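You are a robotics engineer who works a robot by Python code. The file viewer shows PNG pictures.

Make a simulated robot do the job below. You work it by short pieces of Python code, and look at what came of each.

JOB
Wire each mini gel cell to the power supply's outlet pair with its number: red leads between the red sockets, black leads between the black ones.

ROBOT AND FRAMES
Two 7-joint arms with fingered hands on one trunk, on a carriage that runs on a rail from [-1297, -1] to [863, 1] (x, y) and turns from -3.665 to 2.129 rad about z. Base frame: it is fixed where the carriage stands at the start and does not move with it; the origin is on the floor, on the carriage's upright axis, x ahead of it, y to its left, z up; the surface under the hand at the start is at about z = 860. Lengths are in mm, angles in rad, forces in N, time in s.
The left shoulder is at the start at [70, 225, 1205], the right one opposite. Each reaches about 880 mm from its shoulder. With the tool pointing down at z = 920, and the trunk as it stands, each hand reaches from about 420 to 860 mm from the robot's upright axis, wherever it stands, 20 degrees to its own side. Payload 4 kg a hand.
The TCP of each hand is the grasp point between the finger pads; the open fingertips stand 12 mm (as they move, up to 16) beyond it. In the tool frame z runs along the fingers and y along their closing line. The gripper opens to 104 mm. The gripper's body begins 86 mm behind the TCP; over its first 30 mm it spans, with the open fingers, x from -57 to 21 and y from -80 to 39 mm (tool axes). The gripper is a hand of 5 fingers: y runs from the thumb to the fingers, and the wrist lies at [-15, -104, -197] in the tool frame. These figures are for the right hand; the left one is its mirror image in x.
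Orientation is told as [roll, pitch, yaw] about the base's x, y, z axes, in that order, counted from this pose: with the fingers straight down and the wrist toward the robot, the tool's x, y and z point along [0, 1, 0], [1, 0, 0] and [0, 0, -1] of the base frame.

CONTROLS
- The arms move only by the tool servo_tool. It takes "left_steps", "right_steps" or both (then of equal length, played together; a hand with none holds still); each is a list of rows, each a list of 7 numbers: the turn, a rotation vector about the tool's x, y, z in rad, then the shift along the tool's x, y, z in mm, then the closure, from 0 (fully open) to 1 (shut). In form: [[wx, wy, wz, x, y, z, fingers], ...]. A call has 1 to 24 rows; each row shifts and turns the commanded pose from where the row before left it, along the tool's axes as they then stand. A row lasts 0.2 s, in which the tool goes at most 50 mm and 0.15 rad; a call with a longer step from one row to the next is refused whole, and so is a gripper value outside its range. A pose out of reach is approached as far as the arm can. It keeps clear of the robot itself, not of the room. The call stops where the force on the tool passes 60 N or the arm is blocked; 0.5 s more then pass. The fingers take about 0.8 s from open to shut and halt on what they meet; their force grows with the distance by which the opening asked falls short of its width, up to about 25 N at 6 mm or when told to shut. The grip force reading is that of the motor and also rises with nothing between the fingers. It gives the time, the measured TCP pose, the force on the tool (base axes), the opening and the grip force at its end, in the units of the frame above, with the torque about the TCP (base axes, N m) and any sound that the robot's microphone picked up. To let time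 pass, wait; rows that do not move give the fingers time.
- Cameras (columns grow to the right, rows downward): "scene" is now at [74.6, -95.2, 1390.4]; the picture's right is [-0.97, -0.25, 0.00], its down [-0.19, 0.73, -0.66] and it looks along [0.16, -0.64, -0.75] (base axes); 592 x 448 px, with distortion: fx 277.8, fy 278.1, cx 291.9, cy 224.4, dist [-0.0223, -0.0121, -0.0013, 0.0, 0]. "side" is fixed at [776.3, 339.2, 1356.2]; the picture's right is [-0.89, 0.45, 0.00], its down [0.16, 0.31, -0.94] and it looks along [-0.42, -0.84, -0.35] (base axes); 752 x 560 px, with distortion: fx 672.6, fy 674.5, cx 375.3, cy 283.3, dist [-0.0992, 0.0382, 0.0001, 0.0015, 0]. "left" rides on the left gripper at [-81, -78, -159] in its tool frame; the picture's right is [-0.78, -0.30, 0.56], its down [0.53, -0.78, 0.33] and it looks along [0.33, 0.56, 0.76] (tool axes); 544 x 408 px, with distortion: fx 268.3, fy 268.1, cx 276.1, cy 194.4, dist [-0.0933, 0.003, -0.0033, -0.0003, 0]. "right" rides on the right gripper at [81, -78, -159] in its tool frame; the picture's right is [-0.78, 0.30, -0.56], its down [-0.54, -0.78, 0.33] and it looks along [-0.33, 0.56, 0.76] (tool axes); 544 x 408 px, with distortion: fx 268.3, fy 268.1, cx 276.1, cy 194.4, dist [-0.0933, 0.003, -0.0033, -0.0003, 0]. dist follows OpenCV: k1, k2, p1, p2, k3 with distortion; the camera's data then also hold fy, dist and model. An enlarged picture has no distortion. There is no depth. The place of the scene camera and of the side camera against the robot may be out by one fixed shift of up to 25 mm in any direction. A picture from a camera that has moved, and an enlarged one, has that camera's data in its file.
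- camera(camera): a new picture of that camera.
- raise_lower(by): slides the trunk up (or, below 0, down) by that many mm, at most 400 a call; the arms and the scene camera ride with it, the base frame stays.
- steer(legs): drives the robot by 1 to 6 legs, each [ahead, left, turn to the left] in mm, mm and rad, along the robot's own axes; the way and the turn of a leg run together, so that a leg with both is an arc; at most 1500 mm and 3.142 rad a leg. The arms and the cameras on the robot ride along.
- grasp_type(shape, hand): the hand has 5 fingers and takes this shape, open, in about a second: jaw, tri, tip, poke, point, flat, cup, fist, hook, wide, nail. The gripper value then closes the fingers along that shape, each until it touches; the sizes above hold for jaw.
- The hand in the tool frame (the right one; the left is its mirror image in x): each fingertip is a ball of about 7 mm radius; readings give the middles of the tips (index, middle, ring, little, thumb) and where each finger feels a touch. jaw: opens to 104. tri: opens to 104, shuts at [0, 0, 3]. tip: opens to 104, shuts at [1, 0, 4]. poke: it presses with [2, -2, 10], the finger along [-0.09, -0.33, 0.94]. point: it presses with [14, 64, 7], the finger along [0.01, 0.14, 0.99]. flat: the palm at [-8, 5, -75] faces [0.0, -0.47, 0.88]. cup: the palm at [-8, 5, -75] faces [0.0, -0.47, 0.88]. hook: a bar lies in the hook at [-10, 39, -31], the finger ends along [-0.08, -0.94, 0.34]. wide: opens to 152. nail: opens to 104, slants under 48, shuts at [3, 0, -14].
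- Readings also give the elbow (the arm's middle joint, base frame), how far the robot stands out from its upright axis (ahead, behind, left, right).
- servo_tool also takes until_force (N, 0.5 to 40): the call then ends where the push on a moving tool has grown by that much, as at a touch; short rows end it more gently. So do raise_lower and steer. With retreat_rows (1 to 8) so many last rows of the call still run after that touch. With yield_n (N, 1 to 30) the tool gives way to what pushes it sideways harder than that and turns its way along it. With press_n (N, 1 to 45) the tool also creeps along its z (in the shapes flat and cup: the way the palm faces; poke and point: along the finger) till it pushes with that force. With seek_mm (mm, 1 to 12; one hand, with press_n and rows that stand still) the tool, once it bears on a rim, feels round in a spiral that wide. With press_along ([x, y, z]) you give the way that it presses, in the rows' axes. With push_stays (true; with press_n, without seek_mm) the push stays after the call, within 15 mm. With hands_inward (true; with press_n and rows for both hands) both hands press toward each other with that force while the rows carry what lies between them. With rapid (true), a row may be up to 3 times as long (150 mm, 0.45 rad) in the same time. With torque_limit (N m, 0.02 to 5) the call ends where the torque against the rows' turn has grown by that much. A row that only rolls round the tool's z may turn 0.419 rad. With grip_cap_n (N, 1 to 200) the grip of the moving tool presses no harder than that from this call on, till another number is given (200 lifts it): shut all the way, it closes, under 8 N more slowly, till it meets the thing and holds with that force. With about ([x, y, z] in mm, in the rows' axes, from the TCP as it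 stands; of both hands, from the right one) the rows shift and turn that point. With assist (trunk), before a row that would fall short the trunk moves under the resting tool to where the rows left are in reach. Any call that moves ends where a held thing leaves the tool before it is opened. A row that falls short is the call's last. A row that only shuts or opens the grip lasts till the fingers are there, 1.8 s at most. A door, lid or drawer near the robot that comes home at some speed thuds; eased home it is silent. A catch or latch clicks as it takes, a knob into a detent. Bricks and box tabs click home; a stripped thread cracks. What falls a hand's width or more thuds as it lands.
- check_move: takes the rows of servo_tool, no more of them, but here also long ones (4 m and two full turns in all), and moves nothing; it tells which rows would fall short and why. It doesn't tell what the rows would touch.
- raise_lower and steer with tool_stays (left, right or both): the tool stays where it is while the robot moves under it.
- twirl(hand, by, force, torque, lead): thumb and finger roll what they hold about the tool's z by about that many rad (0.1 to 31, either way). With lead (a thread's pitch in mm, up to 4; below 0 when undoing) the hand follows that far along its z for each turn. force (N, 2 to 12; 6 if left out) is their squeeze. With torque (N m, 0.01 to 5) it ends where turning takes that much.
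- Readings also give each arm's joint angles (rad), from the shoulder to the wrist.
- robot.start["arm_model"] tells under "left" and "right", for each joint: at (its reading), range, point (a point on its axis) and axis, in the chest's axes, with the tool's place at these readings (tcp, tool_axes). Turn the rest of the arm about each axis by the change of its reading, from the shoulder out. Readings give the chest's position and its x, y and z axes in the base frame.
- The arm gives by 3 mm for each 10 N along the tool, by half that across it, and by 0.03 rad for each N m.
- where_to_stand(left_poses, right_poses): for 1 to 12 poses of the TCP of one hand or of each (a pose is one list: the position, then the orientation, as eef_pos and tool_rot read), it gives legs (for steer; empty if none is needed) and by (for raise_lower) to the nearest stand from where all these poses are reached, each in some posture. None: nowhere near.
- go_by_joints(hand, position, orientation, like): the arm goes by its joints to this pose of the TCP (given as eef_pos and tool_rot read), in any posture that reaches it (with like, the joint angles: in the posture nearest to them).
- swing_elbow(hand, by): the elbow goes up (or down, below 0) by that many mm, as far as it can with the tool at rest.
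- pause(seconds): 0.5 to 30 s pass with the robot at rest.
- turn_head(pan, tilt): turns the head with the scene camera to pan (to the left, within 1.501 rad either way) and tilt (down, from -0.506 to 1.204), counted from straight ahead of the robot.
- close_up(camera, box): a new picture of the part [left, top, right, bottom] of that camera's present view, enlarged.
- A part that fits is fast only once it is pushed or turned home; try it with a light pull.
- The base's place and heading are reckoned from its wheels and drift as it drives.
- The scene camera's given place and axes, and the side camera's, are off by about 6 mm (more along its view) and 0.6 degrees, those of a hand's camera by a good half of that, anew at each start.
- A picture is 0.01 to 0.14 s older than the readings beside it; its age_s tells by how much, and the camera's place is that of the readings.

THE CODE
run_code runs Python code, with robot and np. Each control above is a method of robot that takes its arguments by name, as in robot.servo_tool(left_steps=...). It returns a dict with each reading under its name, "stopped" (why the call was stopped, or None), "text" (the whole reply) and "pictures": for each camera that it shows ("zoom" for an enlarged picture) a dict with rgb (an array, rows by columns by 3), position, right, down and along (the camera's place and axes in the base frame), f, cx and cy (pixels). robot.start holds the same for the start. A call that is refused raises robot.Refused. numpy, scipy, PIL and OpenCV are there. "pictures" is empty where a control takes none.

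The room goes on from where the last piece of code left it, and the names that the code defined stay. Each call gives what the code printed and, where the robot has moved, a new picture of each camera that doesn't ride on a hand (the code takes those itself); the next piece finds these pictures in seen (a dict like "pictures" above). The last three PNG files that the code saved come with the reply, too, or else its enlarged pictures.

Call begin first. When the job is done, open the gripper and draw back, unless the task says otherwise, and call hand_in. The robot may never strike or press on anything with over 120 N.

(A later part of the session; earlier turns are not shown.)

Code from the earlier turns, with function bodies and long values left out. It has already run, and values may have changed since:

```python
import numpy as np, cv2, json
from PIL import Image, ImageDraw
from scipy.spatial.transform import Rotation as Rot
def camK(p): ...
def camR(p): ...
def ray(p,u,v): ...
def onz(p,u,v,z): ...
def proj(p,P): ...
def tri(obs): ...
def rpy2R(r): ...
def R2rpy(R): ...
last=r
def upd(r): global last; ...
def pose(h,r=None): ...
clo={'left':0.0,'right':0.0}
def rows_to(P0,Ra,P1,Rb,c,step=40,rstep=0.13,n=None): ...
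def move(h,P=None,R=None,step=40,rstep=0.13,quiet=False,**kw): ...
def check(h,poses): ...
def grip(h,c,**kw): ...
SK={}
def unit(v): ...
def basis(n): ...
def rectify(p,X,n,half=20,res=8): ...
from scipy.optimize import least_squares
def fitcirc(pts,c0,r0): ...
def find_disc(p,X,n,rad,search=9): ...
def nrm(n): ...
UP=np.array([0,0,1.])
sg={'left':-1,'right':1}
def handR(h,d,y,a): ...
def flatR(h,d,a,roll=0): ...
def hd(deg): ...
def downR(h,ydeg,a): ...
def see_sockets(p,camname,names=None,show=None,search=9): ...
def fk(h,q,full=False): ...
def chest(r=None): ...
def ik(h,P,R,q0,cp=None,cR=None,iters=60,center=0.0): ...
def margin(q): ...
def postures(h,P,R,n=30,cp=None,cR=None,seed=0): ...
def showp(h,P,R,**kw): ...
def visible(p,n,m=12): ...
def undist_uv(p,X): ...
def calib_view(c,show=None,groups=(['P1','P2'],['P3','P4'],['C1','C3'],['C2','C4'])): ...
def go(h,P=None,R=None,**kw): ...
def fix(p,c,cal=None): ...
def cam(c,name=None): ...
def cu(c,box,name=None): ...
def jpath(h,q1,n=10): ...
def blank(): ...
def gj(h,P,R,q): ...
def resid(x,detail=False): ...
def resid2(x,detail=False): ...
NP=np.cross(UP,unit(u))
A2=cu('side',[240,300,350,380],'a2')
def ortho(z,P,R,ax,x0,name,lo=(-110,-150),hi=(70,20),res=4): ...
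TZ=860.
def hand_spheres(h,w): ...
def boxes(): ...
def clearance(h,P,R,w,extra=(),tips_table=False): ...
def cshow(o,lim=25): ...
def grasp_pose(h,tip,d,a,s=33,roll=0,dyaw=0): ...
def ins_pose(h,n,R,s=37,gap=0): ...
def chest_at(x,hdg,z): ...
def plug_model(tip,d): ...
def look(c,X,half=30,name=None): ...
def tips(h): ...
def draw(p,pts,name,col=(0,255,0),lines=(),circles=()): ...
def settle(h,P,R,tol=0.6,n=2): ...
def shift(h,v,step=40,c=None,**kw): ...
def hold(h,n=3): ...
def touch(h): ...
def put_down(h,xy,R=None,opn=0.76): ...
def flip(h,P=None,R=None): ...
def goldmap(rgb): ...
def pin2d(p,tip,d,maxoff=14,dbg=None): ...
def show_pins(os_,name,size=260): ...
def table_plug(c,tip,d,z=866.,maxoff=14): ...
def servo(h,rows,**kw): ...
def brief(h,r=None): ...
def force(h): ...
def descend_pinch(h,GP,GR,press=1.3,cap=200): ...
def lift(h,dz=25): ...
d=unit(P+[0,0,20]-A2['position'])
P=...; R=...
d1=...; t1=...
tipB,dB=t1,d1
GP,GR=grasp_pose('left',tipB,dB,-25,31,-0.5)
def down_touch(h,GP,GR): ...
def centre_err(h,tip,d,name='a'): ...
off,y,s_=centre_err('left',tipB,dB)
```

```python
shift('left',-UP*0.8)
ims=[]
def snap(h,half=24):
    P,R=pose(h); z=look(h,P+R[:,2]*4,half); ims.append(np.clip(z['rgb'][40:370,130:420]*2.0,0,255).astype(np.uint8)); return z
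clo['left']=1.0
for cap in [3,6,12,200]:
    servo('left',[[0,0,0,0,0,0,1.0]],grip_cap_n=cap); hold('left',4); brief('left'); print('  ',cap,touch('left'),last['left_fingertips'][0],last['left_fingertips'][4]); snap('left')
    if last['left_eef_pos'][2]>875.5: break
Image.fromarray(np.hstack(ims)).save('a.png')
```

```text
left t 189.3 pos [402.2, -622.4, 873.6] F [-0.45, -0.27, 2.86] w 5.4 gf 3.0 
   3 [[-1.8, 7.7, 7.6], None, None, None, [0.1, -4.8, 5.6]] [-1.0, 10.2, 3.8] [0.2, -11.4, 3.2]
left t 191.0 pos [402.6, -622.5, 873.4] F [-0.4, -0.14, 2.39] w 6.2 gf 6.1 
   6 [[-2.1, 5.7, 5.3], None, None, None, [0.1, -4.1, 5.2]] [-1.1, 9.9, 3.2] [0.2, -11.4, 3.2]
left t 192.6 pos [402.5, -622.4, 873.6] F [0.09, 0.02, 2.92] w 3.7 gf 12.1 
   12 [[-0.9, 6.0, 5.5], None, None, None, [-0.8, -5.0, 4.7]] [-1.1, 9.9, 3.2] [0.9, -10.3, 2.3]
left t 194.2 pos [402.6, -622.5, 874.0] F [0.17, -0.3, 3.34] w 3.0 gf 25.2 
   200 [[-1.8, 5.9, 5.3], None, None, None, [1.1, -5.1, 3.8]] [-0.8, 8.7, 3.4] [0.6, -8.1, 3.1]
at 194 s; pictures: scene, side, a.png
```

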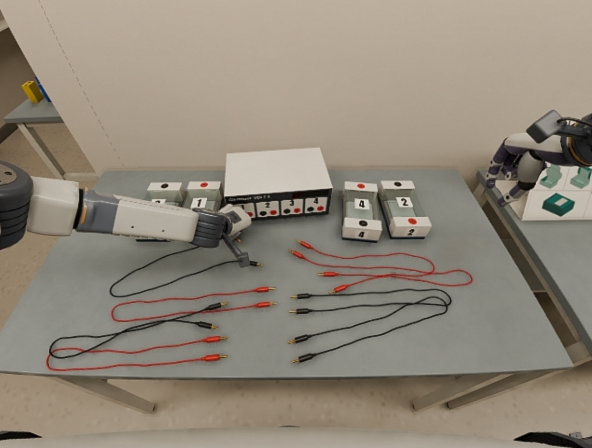

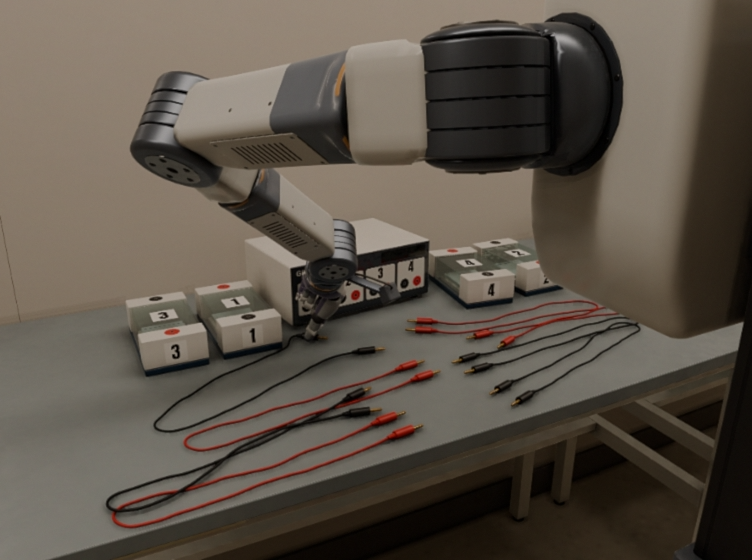

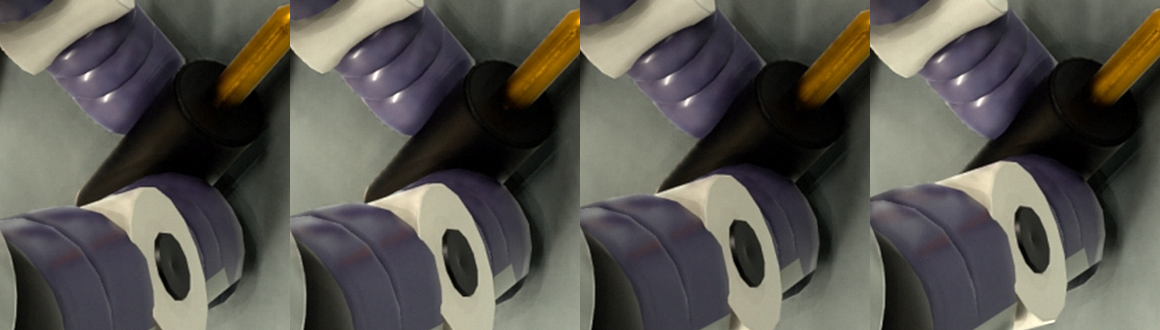

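```python
ims=[]
shift('left',UP*5,step=2.5); hold('left'); brief('left'); print(touch('left'),last['left_fingertips'][0],last['left_fingertips'][4]); snap('left')
upd(robot.pause(seconds=8)); brief('left'); print(touch('left')); snap('left')
if touch('left'):
    shift('left',[-30,30,5],step=10); hold('left'); brief('left'); print(touch('left')); snap('left')
Image.fromarray(np.hstack(ims)).save('a.png')
look('side',pose('left')[0],45,'c');
```

```text
left t 195.8 pos [402.6, -624.3, 879.5] F [-0.19, -0.26, 3.4] w 1.8 gf 4.6 
None [-2.0, 4.3, 2.9] [2.2, -5.1, 1.6]
left t 203.8 pos [402.6, -624.3, 879.5] F [-0.13, -0.41, 3.59] w 1.8 gf 5.0 
None
at 204 s; pictures: scene, side, a.png, c.png
```

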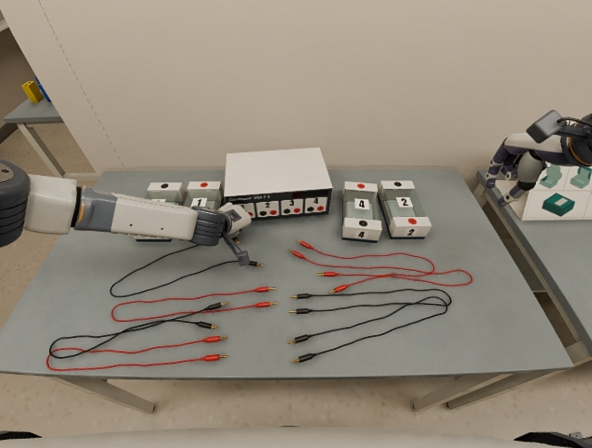

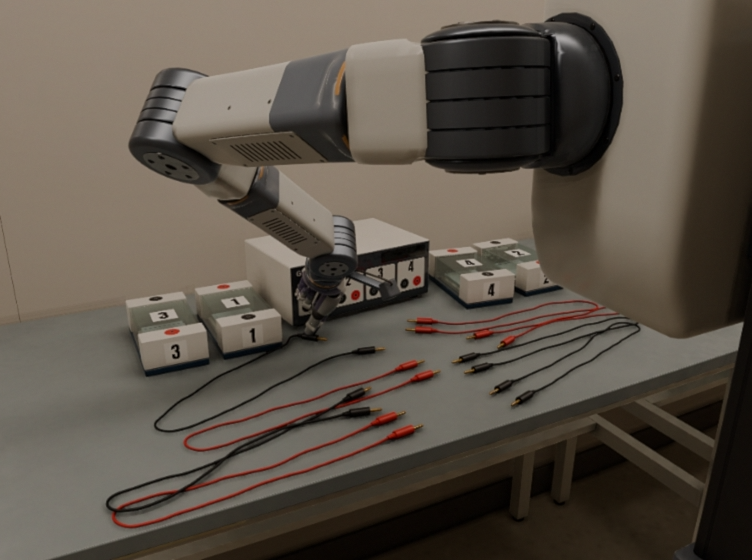

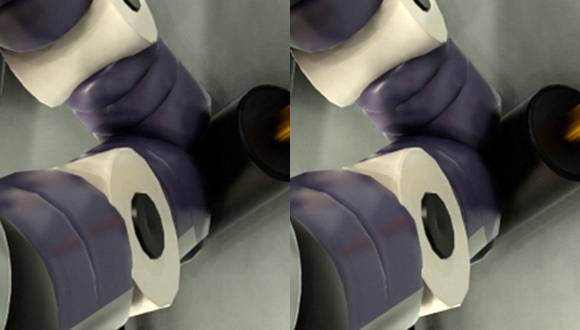

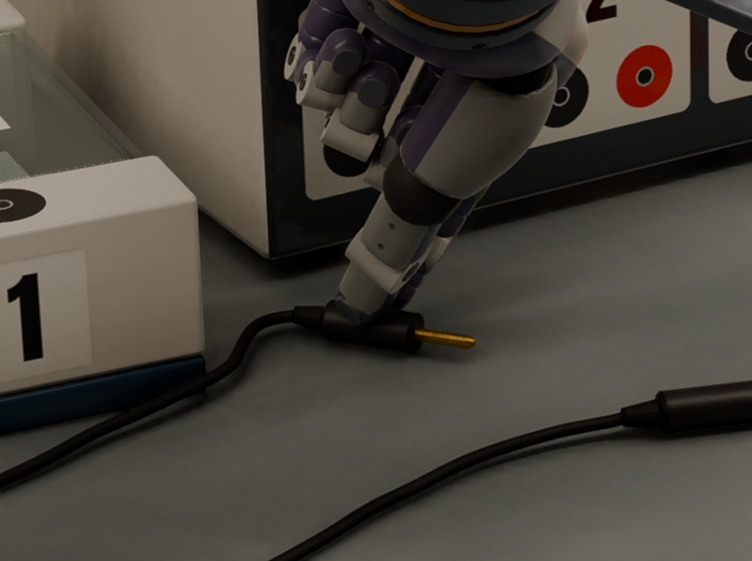

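```python
shift('left',UP*20,step=8); shift('left',[0,40,80],step=25)
upd(robot.grasp_type(shape='nail',hand='left')); clo['left']=0; grip('left',0.78); print(last['left_gripper_width'],last['left_fingertips'])
SHAPE={'left':'nail','right':'tip'}
def hand_spheres(h,w):
    yt=w/2+7; S_=[]
    def cap(a,b,ra,rb,tag):
        a=np.array(a,float);b=np.array(b,float);n=int(np.linalg.norm(b-a)/5)+1
        for t in np.linspace(0,1,n+1): S_.append([*(a+t*(b-a)),ra+t*(rb-ra),tag])
    if SHAPE[h]=='tip':
        cap((0,yt,4),(0,yt+8,-11),7,7.5,0); cap((0,yt+8,-11),(0,27+yt*0.3,-32),7.5,8.5,1); cap((0,27+yt*.3,-32),(-3,30,-80),8.5,9,1)
        cap((0,-yt,3),(0,-yt-9,-17),7,8.5,0); cap((0,-yt-9,-17),(-3,-yt-18,-50),8.5,11,1); cap((-3,-yt-18,-50),(-8,-30,-90),12,17,1)
    else:
        cap((-3,yt,-14.5),(-3,yt+16,-18),7,7.5,0); cap((-3,yt+16,-18),(-3,yt+31,-38),7.5,8.5,1); cap((-3,yt+31,-38),(-3,30,-80),8.5,9,1)
        cap((-2,-yt,-15.5),(-2,-yt-20,-19),7,8.5,0); cap((-2,-yt-20,-19),(-3,-43,-54),8.5,11,1); cap((-3,-43,-54),(-8,-30,-90),12,17,1)
    for tip,dip,pip,mcp in [((10,-5,-47),(12,2,-31),(14,32,-30),(14,32,-80)),((25,-7,-56),(28,-4,-38),(31,24,-35),(31,28,-80)),((37,-8,-61),(41,-5,-47),(47,15,-45),(48,20,-85))]:
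        cap(tip,dip,7,7,1);cap(dip,pip,7,8,1);cap(pip,mcp,8,9,1)
    for x in (0,20,40): cap((x,15,-90),(x*.6+5,-45,-118),17,24,1)
    cap((15,-55,-135),(15,-104,-197),40,55,2); cap((15,-104,-197),(15,-104,-197),62,62,2)
    cap((-81,-78,-159),(-88,-89,-175),24,24,2); cap((-88,-89,-175),(-20,-90,-170),12,12,2)
    S_=np.array(S_); S_[:,0]*=-sg[h]; return S_
def gpt(h): return np.array([0,-0.4,3.5]) if SHAPE[h]=='tip' else np.array([2.8*sg[h],-0.7,-14.8])
def grasp_pose(h,tip,d,a,s=33,roll=0,dyaw=0):
    d=unit([d[0],d[1],0]); c=np.array(tip)-d*s; c[2]=TZ+8
    R=flatR(h,Rot.from_rotvec(UP*np.radians(dyaw)).apply(d),a,roll); return c-R@gpt(h),R
for c in ['left','side']:
    t1,d1,o=table_plug(c,np.array([380,-600,866.]),dB,maxoff=25); print(c,t1,None if o is None else d1*100)
tipB,dB=t1,d1
for a in [-20,-10,0,10]: print(a,cshow(clearance('left',*grasp_pose('left',tipB,dB,a,31),23)))
blank()
```

```text
STOPPED stopped in row 3 (left hand): the held thing left the tool; the commanded pose is now the measured one
21.9 [[-2.3, 17.9, -13.8], [9.2, -4.1, -47.1], [25.6, -7.6, -56.5], [36.0, -7.5, -61.5], [-2.2, -18.5, -16.4]]
left [ 381.9 -600.2  866. ] [-72.9  68.5   0. ]
side [ 381.5 -602.1  866. ] [-72.7  68.7   0. ]
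-20 {'table': 3.4, 'PS': 4.8, 'C1': 19.5}
-10 {'PS': -1.0, 'table': 3.6, 'C1': 14.1}
0 {'PS': -6.4, 'table': 3.7, 'C1': 9.6}
10 {'PS': -10.3, 'table': 3.5, 'C1': 5.0}
at 209 s; pictures: scene, side, blank.png
```

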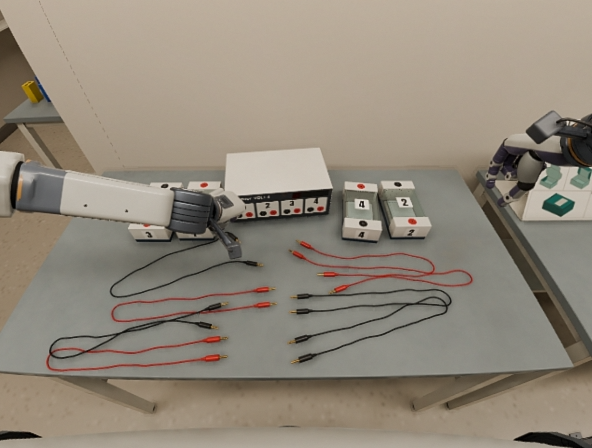

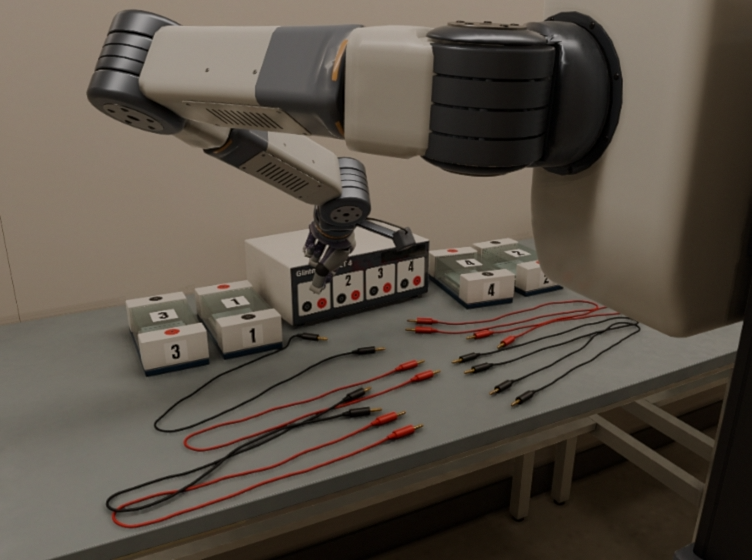

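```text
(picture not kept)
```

```python
def down_touch(h,GP,GR):
    r=move(h,GP+UP*8,GR,step=5,quiet=True,until_force=3); assert not r['stopped'],r['stopped']
    settle(h,GP+UP*8,GR)
    r=shift(h,-UP*13,step=1,until_force=2.0); assert r['stopped'],'no touch'
    hold(h); brief(h); print('  touch',touch(h),tips(h))
    assert np.mean(tips(h),0)[2]<872.5,'touched too high'
GP,GR=grasp_pose('left',np.array([381.7,-601.2,866]),dB,-20,29,0); print(GP,cshow(clearance('left',GP,GR,23)))
go('left',GP+[0,15,50],GR,step=20); go('left',GP+UP*20,GR,step=10)
down_touch('left',GP,GR); off,y,s_=centre_err('left',tipB,dB)
def snap(h,half=26):
    P,R=pose(h); z=look(h,P+R@gpt(h),half); ims.append(np.clip(z['rgb'][30:380,130:480]*2.0,0,255).astype(np.uint8)); return z
ims=[]; clo['left']=1.0
dn=(pose('left')[1].T@-UP).tolist()
servo('left',[[0,0,0,0,0,0,1.0]]*5,grip_cap_n=5,press_n=3,press_along=dn); brief('left'); print(touch('left'),last['left_fingertips'][0],last['left_fingertips'][4]); snap('left')
shift('left',UP*8,step=4); hold('left'); brief('left'); print(touch('left'),last['left_fingertips'][0],last['left_fingertips'][4]); snap('left')
Image.fromarray(np.hstack(ims)).save('b.png')
```

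```text
[ 407.9 -626.9  855.1] {'table': 3.4, 'PS': 6.8, 'C1': 20.7}
left t 210.5 pos [408.3, -613.0, 903.7] F [-0.4, 1.1, -0.9] w 22.5 gf 0.0 
left t 211.7 pos [407.6, -625.7, 875.3] F [-0.2, -0.5, 0.3] w 22.5 gf 0.1 
left t 217.3 pos [407.7, -627.2, 855.8] F [-0.23, 0.06, 1.08] w 22.2 gf 0.0 
  touch [[-5.4, 14.1, -5.8], None, None, None, None] [array([ 389.6, -635.5,  867.6]), array([ 415.3, -608.3,  869.2])]
  hand cam: tip [ 380.9 -601.   866. ] s 30.0, plug off toward index -0.1, yaw -0.3
left t 219.5 pos [407.8, -627.4, 855.5] F [0.9, -0.1, 2.69] w 7.3 gf 5.0 
[[-3.9, 6.3, -10.0], None, None, None, [-2.7, -6.8, -12.8]] [-3.1, 8.6, -13.1] [-2.7, -12.2, -16.0]
left t 221.0 pos [408.3, -627.2, 861.6] F [-0.05, 0.02, -0.13] w 6.7 gf 3.1 
[[-4.1, 4.0, -12.1], None, None, None, [-3.1, -7.1, -12.6]] [-4.0, 8.7, -13.3] [-3.9, -14.0, -14.2]
at 221 s; pictures: scene, side, a.png, b.png
```

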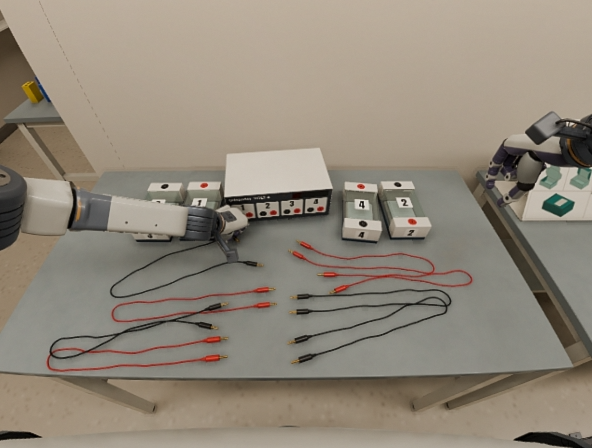

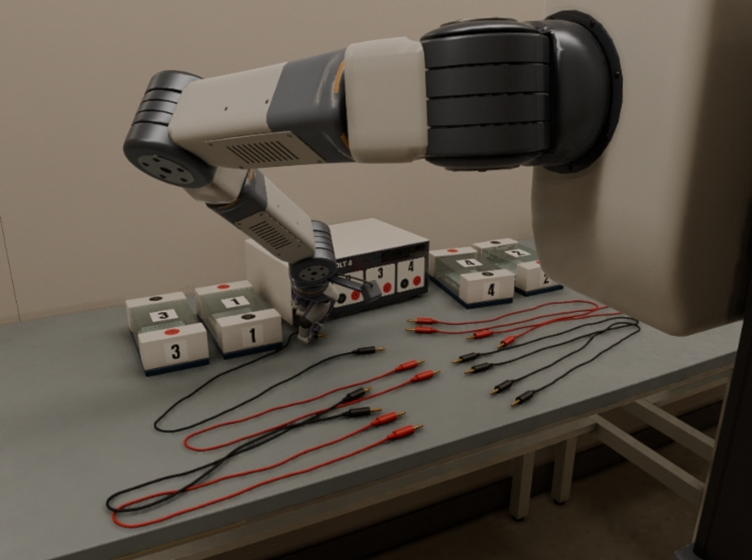

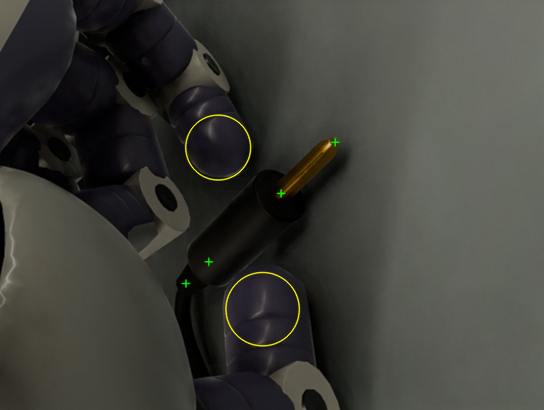

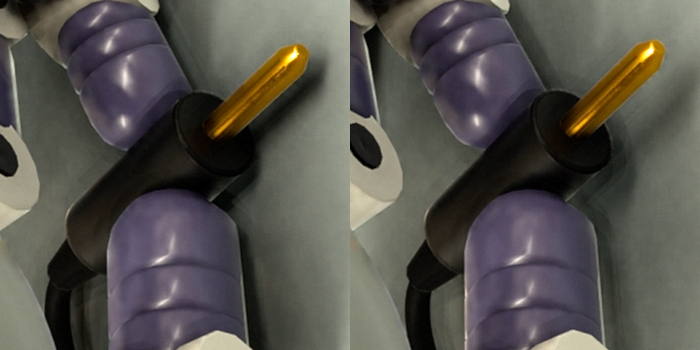

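```python
P,R=pose('left'); move('left',P+[-15,25,2],step=8)
R2=flatR('left',hd(-95),-20); c=np.array([355,-590,875.]); go('left',c-R2@gpt('left'),R2,step=8,rstep=0.06)
ims=[]; snap('left')
for cap in [10,18,200]:
    servo('left',[[0,0,0,0,0,0,1.0]],grip_cap_n=cap); hold('left',6); brief('left'); print('  ',cap,touch('left'),last['left_fingertips'][0],last['left_fingertips'][4]); snap('left')
    if not touch('left'): break
Image.fromarray(np.hstack(ims)).save('b.png')
```

```text
left t 222.3 pos [393.1, -602.6, 864.5] F [-0.2, 0.1, -0.7] w 6.7 gf 2.4 
left t 225.2 pos [363.0, -590.1, 862.2] F [0.2, 0.6, 0.6] w 6.7 gf 3.0 
left t 227.1 pos [362.8, -589.9, 862.2] F [0.18, -0.04, 0.01] w 6.8 gf 4.5 
   10 [[-2.0, 3.2, -11.1], None, None, None, [-1.9, -7.9, -11.7]] [-4.0, 8.7, -13.3] [-2.4, -13.0, -15.5]
left t 229.1 pos [362.8, -589.9, 862.2] F [-0.05, 0.1, -0.1] w 5.4 gf 8.1 
   18 [[-1.0, 4.4, -8.9], None, None, None, [-1.2, -6.8, -11.3]] [-4.0, 8.7, -13.3] [-1.7, -12.6, -15.2]
left t 231.0 pos [362.8, -589.9, 862.2] F [-0.15, 0.0, -0.16] w 5.3 gf 11.3 
   200 [[-1.0, 4.0, -9.9], None, None, None, [0.3, -6.8, -10.0]] [-3.0, 8.3, -13.2] [-1.7, -12.6, -15.2]
at 231 s; pictures: scene, side, b.png
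```

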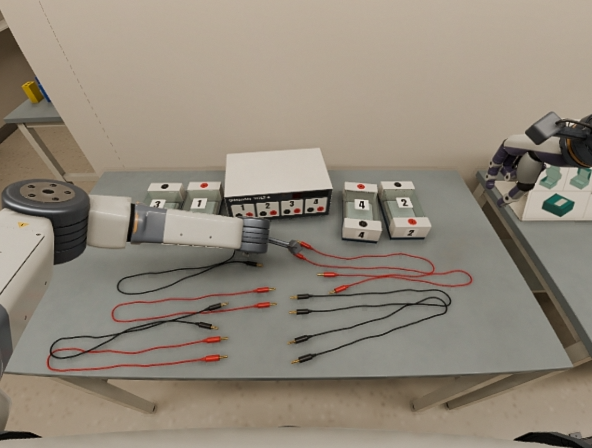

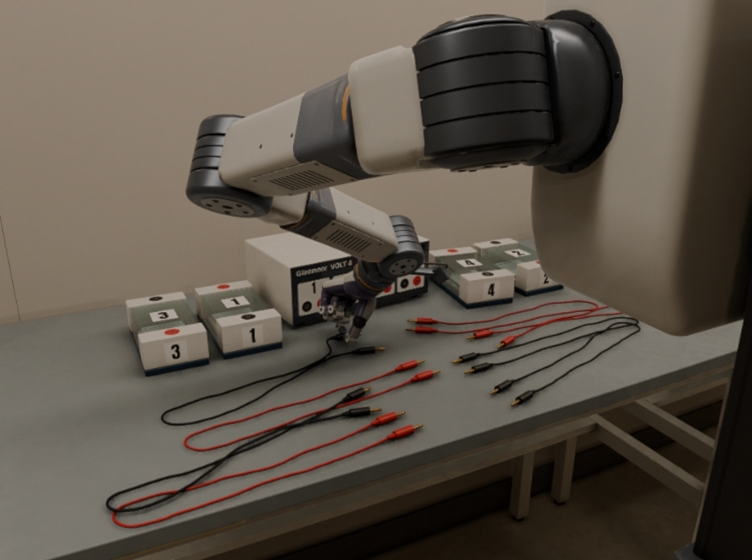

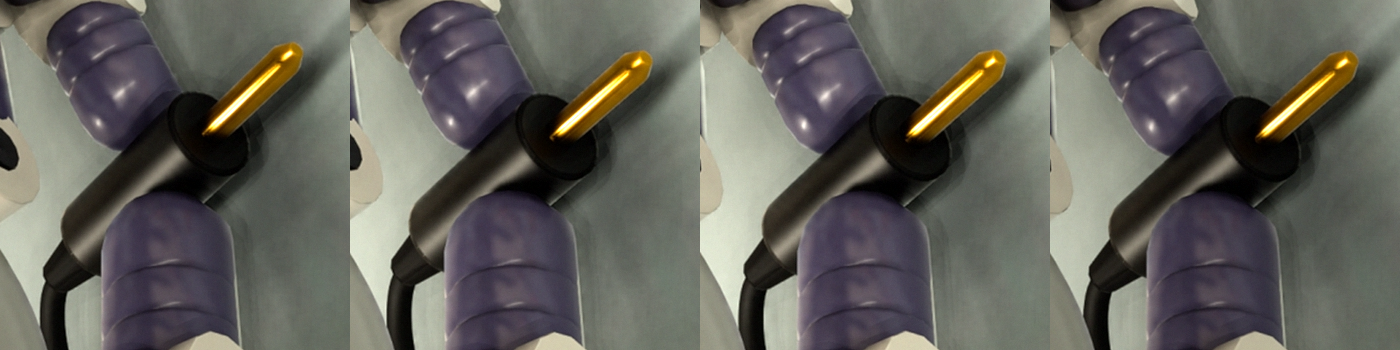

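```python
r=shift('left',-UP*12,step=1,until_force=1.5); brief('left'); shift('left',UP*0.5); grip('left',0.78); shift('left',UP*35,step=10); brief('left')
def ins_pose(h,n,R,s=37,gap=0): return SK[n]+nrm(n)*(s-18+gap)-R@gpt(h),R
for a in [15,25]:
    for n in ['C1k','C1r','C3k']:
        print(a,n,[(yd,round(float(min(clearance('left',*ins_pose('left',n,downR('left',yd,a),35),20).values())),0)) for yd in range(-180,1,20)])
for a in [15,25]:
    for roll in [15,25,35]:
        PLUGGED={'P1r':1,'P2k':1}; print(a,roll,cshow(clearance('left',*ins_pose('left','P1k',flatR('left',-NP,a,roll),35),20),15))
PLUGGED={}
for c in ['left','side']:
    t1,d1,o=table_plug(c,np.array([325,-587,866.]),hd(-95),maxoff=25); print(c,t1,None if o is None else d1*100)
tipB,dB=t1,d1; blank()
```

```text
left t 233.2 pos [363.1, -591.7, 856.5] F [-0.4, 0.2, 0.3] w 5.2 gf 10.9 stop:stopped in row 8 (left hand): the force 
left t 236.0 pos [363.0, -591.7, 891.4] F [-1.0, 0.0, -0.2] w 22.6 gf 0.1 
15 C1k [(-180, -39.0), (-160, -23.0), (-140, -4.0), (-120, 10.0), (-100, 10.0), (-80, 10.0), (-60, 10.0), (-40, 10.0), (-20, 10.0), (0, 10.0)]
15 C1r [(-180, 10.0), (-160, -21.0), (-140, -27.0), (-120, -46.0), (-100, -47.0), (-80, -27.0), (-60, -22.0), (-40, -4.0), (-20, -31.0), (0, -53.0)]
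15 C3k [(-180, 10.0), (-160, 10.0), (-140, 10.0), (-120, 10.0), (-100, 10.0), (-80, -28.0), (-60, -22.0), (-40, -27.0), (-20, -48.0), (0, -39.0)]
25 C1k [(-180, -17.0), (-160, -15.0), (-140, -0.0), (-120, 10.0), (-100, 10.0), (-80, 10.0), (-60, 10.0), (-40, 10.0), (-20, 10.0), (0, 10.0)]
25 C1r [(-180, 10.0), (-160, -14.0), (-140, -17.0), (-120, -17.0), (-100, -17.0), (-80, -17.0), (-60, -15.0), (-40, 0.0), (-20, -10.0), (0, -52.0)]
25 C3k [(-180, 10.0), (-160, 10.0), (-140, 10.0), (-120, 10.0), (-100, 10.0), (-80, -17.0), (-60, -15.0), (-40, -17.0), (-20, -17.0), (0, -17.0)]
15 15 {'P1r': -3.6, 'P1rc': 0.8, 'C1': 7.9, 'PS': 9.7}
15 25 {'P1r': 1.2, 'P1rc': 5.2, 'C1': 7.1, 'PS': 9.7}
15 35 {'C1': 2.6, 'P1r': 5.4, 'P1rc': 9.2, 'PS': 9.7}
25 15 {'P1r': -3.9, 'P1rc': 0.3, 'C1': 8.7, 'PS': 9.7}
25 25 {'P1r': 0.9, 'P1rc': 4.9, 'C1': 8.2, 'PS': 9.7}
25 35 {'C1': 4.9, 'P1r': 5.2, 'P1rc': 8.9, 'PS': 9.7}
left [ 324.5 -583.1  866. ] [-98.9  15.    0. ]
side [ 326.3 -583.5  866. ] [-99.  14.   0.]
at 236 s; pictures: scene, side, blank.png
```

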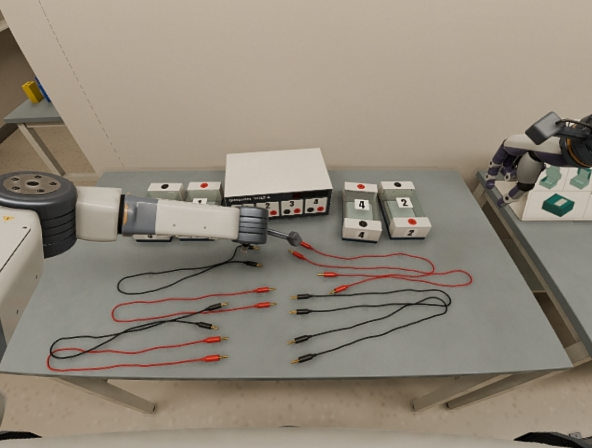

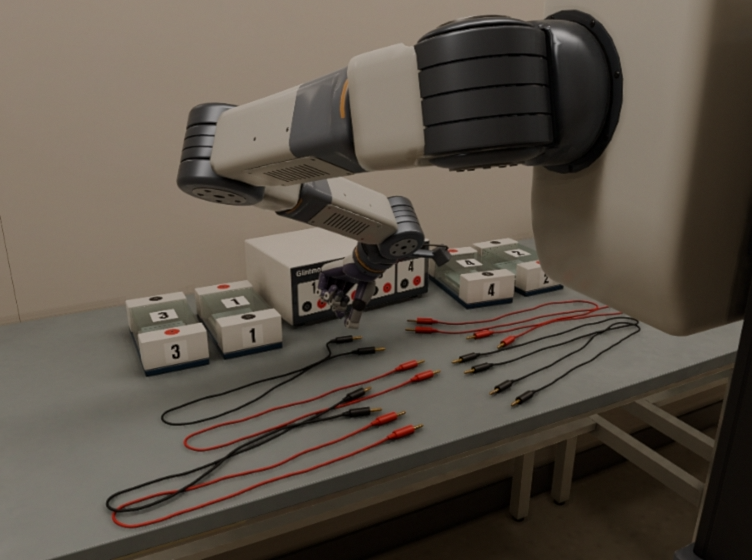

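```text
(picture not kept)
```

```python
go('left',[400,-540,1000],flatR('left',hd(-90),0)); go('left',[600,-480,1130],flatR('left',hd(-90),15))
cu('scene',[100,205,290,345],'a'); cu('side',[250,310,420,410],'b');
```

```text
left t 237.4 pos [399.3, -540.0, 1001.6] F [0.4, 0.0, -0.2] w 22.6 gf 0.1 
left t 239.4 pos [600.5, -480.7, 1129.9] F [-0.5, -0.3, 0.0] w 22.6 gf 0.0
at 239 s; pictures: scene, side, a.png, b.png
```

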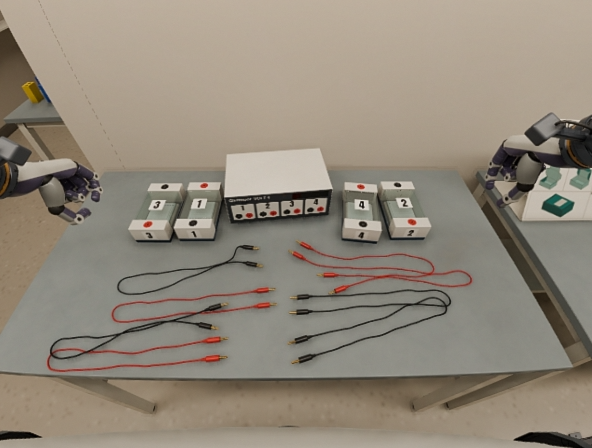

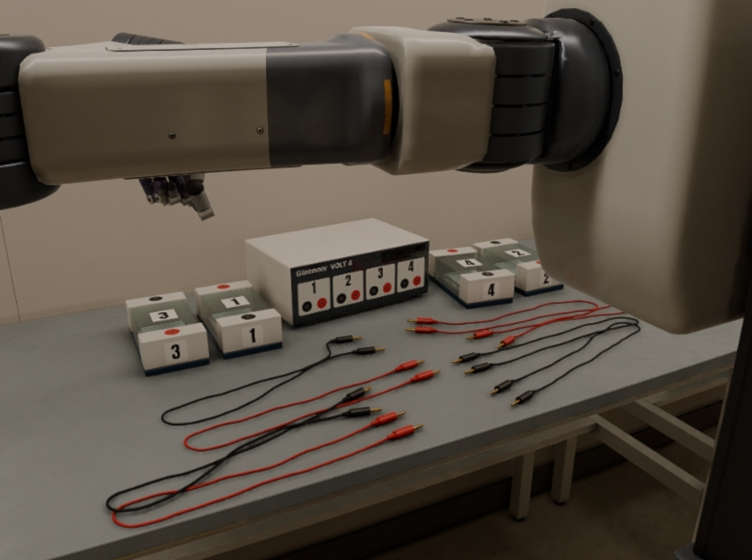

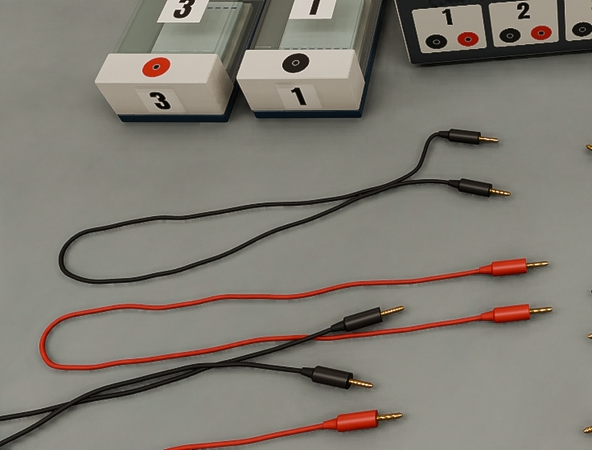

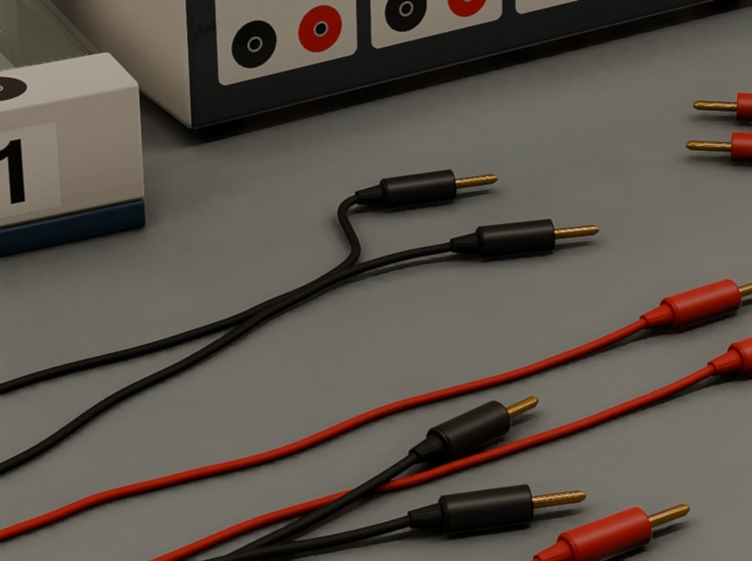

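```python
def room_plug(tip,d,cams=('scene','side'),maxoff=20):
    res=[]
    for c in cams:
        t1,d1,o=table_plug(c,np.array(tip,float),unit(d),maxoff=maxoff); print('  ',c,t1,None if o is None else (d1*100,round(o['L'],1)))
        if o is not None: res.append((t1,d1))
    return res[0]
def nail_close(h):
    dn=(pose(h)[1].T@-UP).tolist(); clo[h]=1.0
    servo(h,[[0,0,0,0,0,0,1.0]]*5,grip_cap_n=5,press_n=3,press_along=dn); brief(h); print('  ',touch(h))
    shift(h,UP*8,step=4); hold(h); brief(h); print('  ',touch(h)); assert touch(h),'empty'
tipA,dA=room_plug([311,-527,866],hd(-100))
GP,GR=grasp_pose('left',tipA,dA,20,33,1.0); print(GP,cshow(clearance('left',GP,GR,23,[('B',tipB-dB*24,tipB-dB*42,6)])))
go('left',GP+[20,0,120],GR); go('left',GP+UP*22,GR,step=20); print(last['left_joint angles'],last['left_elbow'])
down_touch('left',GP,GR); off,y,s_=centre_err('left',tipA,dA)
if abs(off)<2:
    ims=[]; nail_close('left'); snap('left'); servo('left',[[0,0,0,0,0,0,1.0]]*5,grip_cap_n=200); brief('left'); print(touch('left')); snap('left'); Image.fromarray(np.hstack(ims)).save('b.png')
```

```text
scene [ 312.2 -526.1  866. ] (array([-97.8,  21. ,   0. ]), np.float64(18.7))
   side [ 312.3 -525.6  866. ] (array([-97.5,  22.4,   0. ]), np.float64(17.0))
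[ 342.  -532.9  853.1] {'table': 3.0, 'B': 6.4}
left t 241.6 pos [361.8, -531.4, 973.7] F [-0.7, 1.0, 0.3] w 22.6 gf 0.0 
left t 243.1 pos [341.7, -533.8, 875.1] F [0.5, -0.1, -0.5] w 22.6 gf 0.0 
[1.14, 0.763, -1.766, 1.749, 0.583, -0.583, 1.403] [693.9, -306.2, 1192.6]
left t 248.8 pos [341.5, -533.5, 854.1] F [0.06, -0.05, 1.03] w 23.4 gf 0.0 
  touch [[2.6, 21.5, -8.7], None, None, None, None] [array([ 340.7, -553.1,  867.6]), array([ 348.3, -516. ,  869.1])]
  hand cam: tip [ 312.9 -524.3  866. ] s 33.0, plug off toward index -3.2, yaw -0.5
at 249 s; pictures: scene, side, a.png
```

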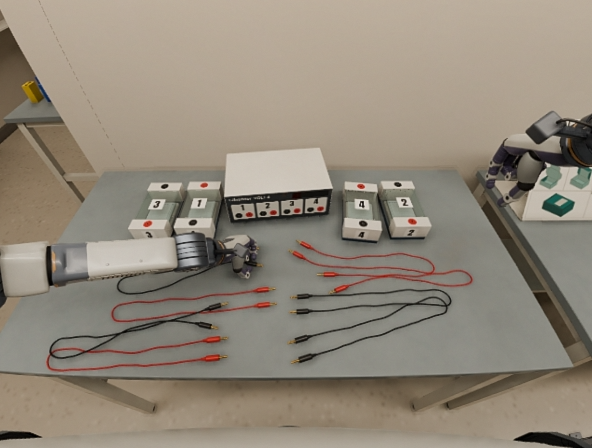

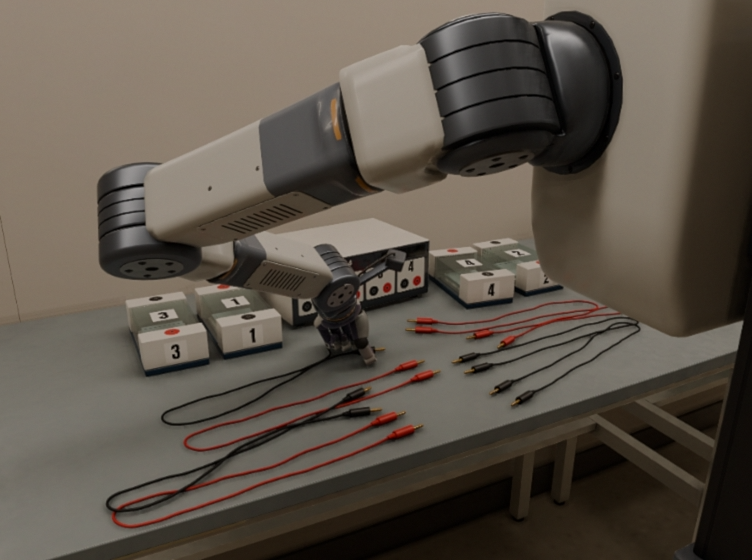

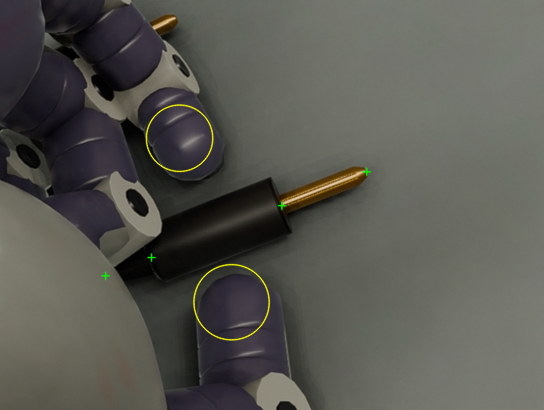

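```python
shift('left',y*-1.8+UP*0.5)
ims=[]; nail_close('left'); snap('left'); servo('left',[[0,0,0,0,0,0,1.0]]*5,grip_cap_n=200); brief('left'); print(touch('left')); snap('left'); Image.fromarray(np.hstack(ims)).save('b.png')
look('side',pose('left')[0],45,'c');
```

```text
left t 251.8 pos [341.9, -531.2, 853.5] F [0.44, 0.81, 3.31] w 7.4 gf 4.9 
   [[-0.7, 6.8, -12.2], None, None, None, [-2.3, -7.2, -13.0]]
left t 253.4 pos [343.1, -530.8, 859.7] F [0.04, 0.06, -0.05] w 6.1 gf 5.2 
   [[-3.0, 4.1, -13.7], None, None, None, [-2.1, -8.0, -13.0]]
left t 254.5 pos [343.0, -530.7, 859.7] F [-0.03, 0.0, -0.44] w 4.2 gf 10.8 
[[-4.2, 3.1, -12.6], None, None, None, [-2.8, -7.8, -12.2]]
at 255 s; pictures: scene, side, b.png, c.png
```

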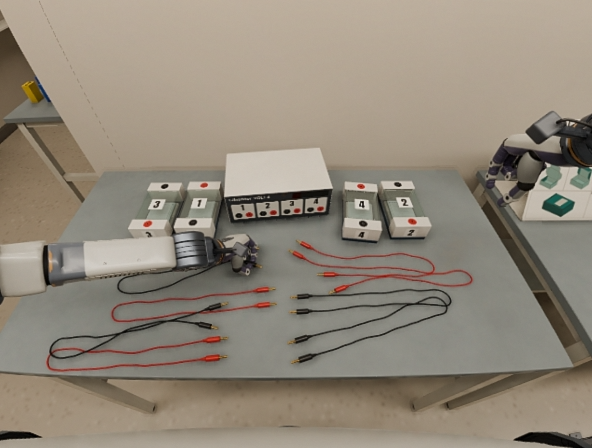

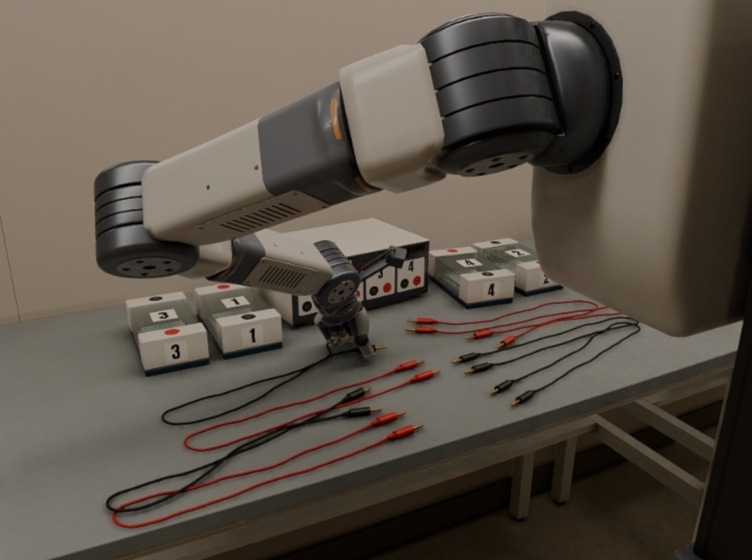

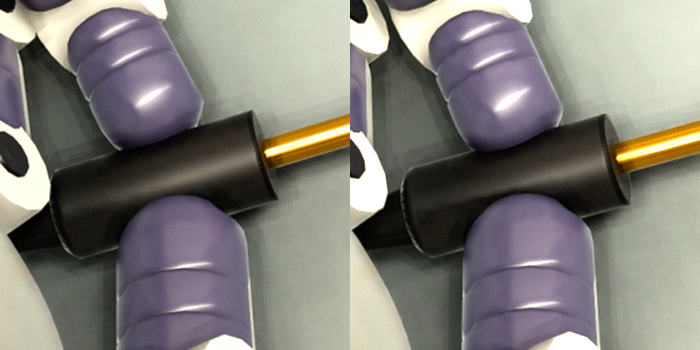

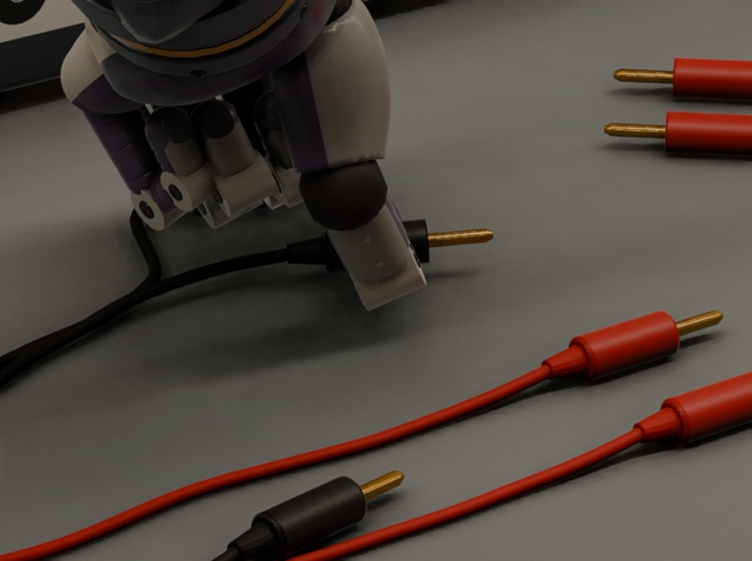

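```python
HELD={}
def held_world(h):
    P,R=pose(h); t,d=HELD[h]; return P+R@t,R@d
def pin_views(h,cams,maxoff=10):
    out=[]; tip,d=held_world(h); P,R=pose(h)
    for c in cams:
        p=look(c,tip-d*12,24); o=pin2d(p,tip,d,maxoff)
        if o is not None and o['L']>7 and 3.2<o['W']<5:
            o['C']=R.T@(p['position']-P); o['re']=R.T@ray(p,*o['end'])[1]; o['rb']=R.T@ray(p,*o['back'])[1]; o['c']=c; o['own']=(c==h); out.append(o)
        else: print('   no pin in',c,None if o is None else (o['L'],o['W']))
    return out
def fit_held(h,os_,verbose=True):
    t0,d0=HELD[h]; a,b=basis(d0)
    def f(x,det=False):
        d=unit(d0+x[3]*a+x[4]*b); e=x[:3]-1.8*d; out=[]
        for o in os_:
            n=unit(np.cross(o['re'],o['rb'])); m=np.cross(n,o['re']); s=0.1 if o['own'] else 0.5
            r3=np.array([n@(e-o['C']),m@(e-o['C']),np.degrees(n@d)])
            out.append(r3 if det else r3/[s,s*2.5,(0.4 if o['own'] else 0.9)*(17/o['L'])**1.5])
        if det: return np.array(out)
        return np.r_[np.concatenate(out),(x[:3]-t0)/4,x[3:]/0.12]
    s=least_squares(f,np.r_[t0,0,0]); d=unit(d0+s.x[3]*a+s.x[4]*b); HELD[h]=(s.x[:3],d)
    sd=np.sqrt(np.diag(np.linalg.inv(s.jac.T@s.jac)))
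    if verbose:
        g=gpt(h); ss=(s.x[:3]-g)@d
        print('  held: tip',s.x[:3],'sd',sd[:3],'lean %.1f side %.1f s %.1f'%(np.degrees(np.arctan2(d[2],d[0]*sg[h])),np.degrees(np.arcsin(d[1])),ss),'axis at grip',s.x[:3]-d*ss)
        print('   res',[(o['c'],np.round(r_,1).tolist()) for o,r_ in zip(os_,f(s.x,True))])
def init_held(h,a,s):
    d=np.array([sg[h]*np.cos(np.radians(a)),0,np.sin(np.radians(a))]); HELD[h]=(gpt(h)+d*s,d)
def align(h,Rn,dw):
    "the orientation nearest Rn that points the held pin along dw"
    v=Rn@HELD[h][1]; ax=np.cross(v,dw); ang=np.arctan2(np.linalg.norm(ax),v@dw)
    return Rot.from_rotvec(unit(ax)*ang).as_matrix()@Rn if ang>1e-6 else Rn
def tip_pose(h,X,R): return np.array(X,float)-R@HELD[h][0],R
def path_clear(h,wps,w=12,extra=()):
    P0,Ra=pose(h); worst={}
    for P,R in wps:
        rv=Rot.from_matrix(Ra.T@R).as_rotvec()
        for t in np.linspace(0,1,12)[1:]:
            Rt=Ra@Rot.from_rotvec(rv*t).as_matrix(); Pt=P0+t*(P-P0)
            for k,v in clearance(h,Pt,Rt,w,extra).items(): worst[k]=min(worst.get(k,1e9),v)
        P0,Ra=np.array(P,float),R
    return cshow(worst,30)
def path_check(h,wps):
    P0,Ra=pose(h); rows=[]
    tot=[]
    for P,R in wps:
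        tot.append(max(1,np.linalg.norm(P-P0)/60,np.linalg.norm(Rot.from_matrix(Ra.T@R).as_rotvec())/0.2)); P0,Ra=P,R
    k=min(1,(24-len(wps))/sum(tot)); P0,Ra=pose(h)
    for (P,R),n in zip(wps,tot):
        rows+=rows_to(P0,Ra,np.array(P,float),R,clo[h],n=max(1,int(n*k))); P0,Ra=np.array(P,float),R
    return robot.check_move(**{h+'_steps':rows})['text'].split('\n')[0]
init_held('left',20,33); shift('left',UP*25,step=10)
V=pin_views('left',['left','side','scene']); fit_held('left',V); show_pins(V,'a')
Rd=align('left',downR('left',-90,20),-UP); W=[tip_pose('left',[390,-550,940],pose('left')[1]),tip_pose('left',SK['C1k']+[0,30,45],Rd),tip_pose('left',SK['C1k']+UP*10,Rd),tip_pose('left',SK['C1k']-UP*18,Rd)]
print(path_clear('left',W),path_check('left',W)); showp('left',*W[-1],n=8)
```

```text
held: tip [-32.4  -7.   -2.2] sd [0.3 0.3 0.6] lean 18.4 side -4.0 s 32.4 axis at grip [ -1.7  -4.7 -12.4]
   res [('left', [0.0, -0.0, -0.0]), ('side', [0.2, -0.3, -0.1]), ('scene', [-1.3, 0.7, 0.2])]
{'C1': 5.7, 'table': 14.0} every row is in reach
    [0.16, 0.41, -0.05, 1.49, -1.56, 0.72, 0.6] margin 0.81 elbow [ 607.7 -140.8  999.1] wrist [ 612.1 -461.4 1001.4]
    [0.16, 0.37, -0.0, 1.49, 1.54, -0.76, -2.54] margin 0.46 elbow [ 597.3 -141.3  994.9] wrist [ 612.1 -461.5 1001.5]
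at 256 s; pictures: scene, side, a.png
```

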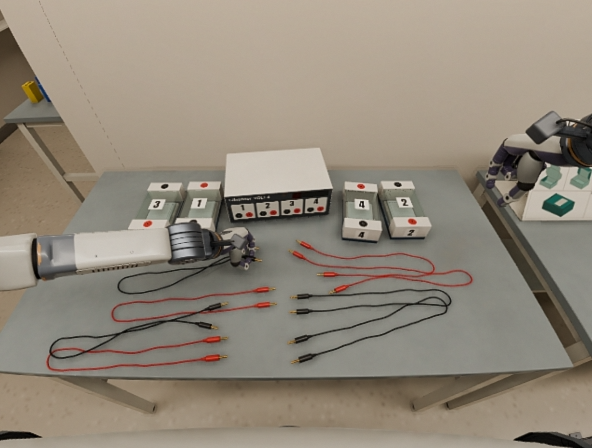

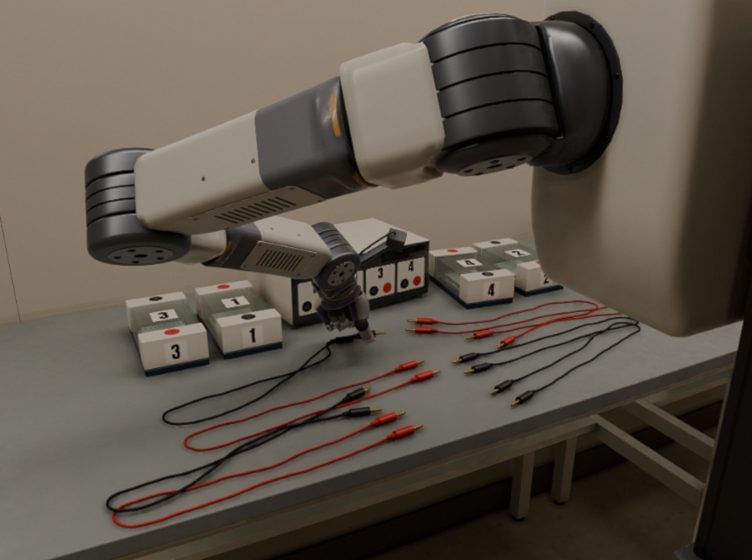

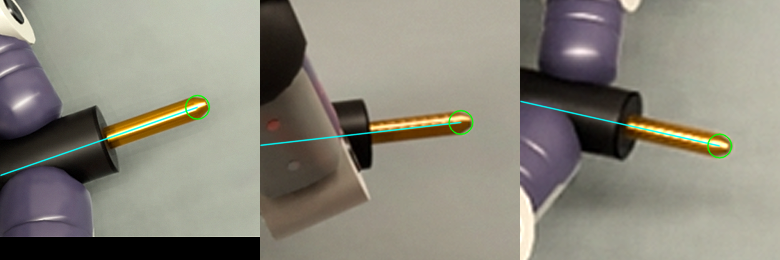

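```python
for P,R in W[:2]: go('left',P,R,step=20,rstep=0.1)
print(last['left_joint angles'],last['left_elbow'],touch('left'))
go('left',*tip_pose('left',SK['C1k']+UP*12,Rd),step=10); settle('left',*tip_pose('left',SK['C1k']+UP*12,Rd))
V=pin_views('left',['left','side','scene']); fit_held('left',V); show_pins(V,'a')
ims=[]
for c in ['left','side','scene']:
    z=look(c,SK['C1k']+UP*15,35); im=draw(z,[SK['C1k'],held_world('left')[0]],None); ims.append(cv2.resize(im,(480,360)))
Image.fromarray(np.hstack(ims)).save('b.png')
```

```text
left t 257.5 pos [417.4, -563.7, 926.0] F [-0.9, 0.3, -0.1] w 4.3 gf 15.0 
left t 262.0 pos [502.4, -613.2, 995.0] F [-0.1, -0.6, -0.3] w 3.7 gf 17.3 
[0.271, 0.956, -0.585, 1.751, -1.119, 0.223, 0.71] [743.0, -142.8, 1111.5] [[-3.9, 3.9, -11.7], None, None, None, [-3.2, -7.7, -12.2]]
left t 263.5 pos [502.3, -644.4, 963.7] F [0.1, 0.2, 0.3] w 3.7 gf 16.9 
   no pin in side None
   no pin in scene None
  held: tip [-34.4  -0.7  -4.6] sd [1.2 1.7 3.5] lean 15.8 side 1.6 s 33.2 axis at grip [ -2.5  -1.7 -13.6]
   res [('left', [-0.0, 0.0, -0.0])]
at 265 s; pictures: scene, side, a.png, b.png
```

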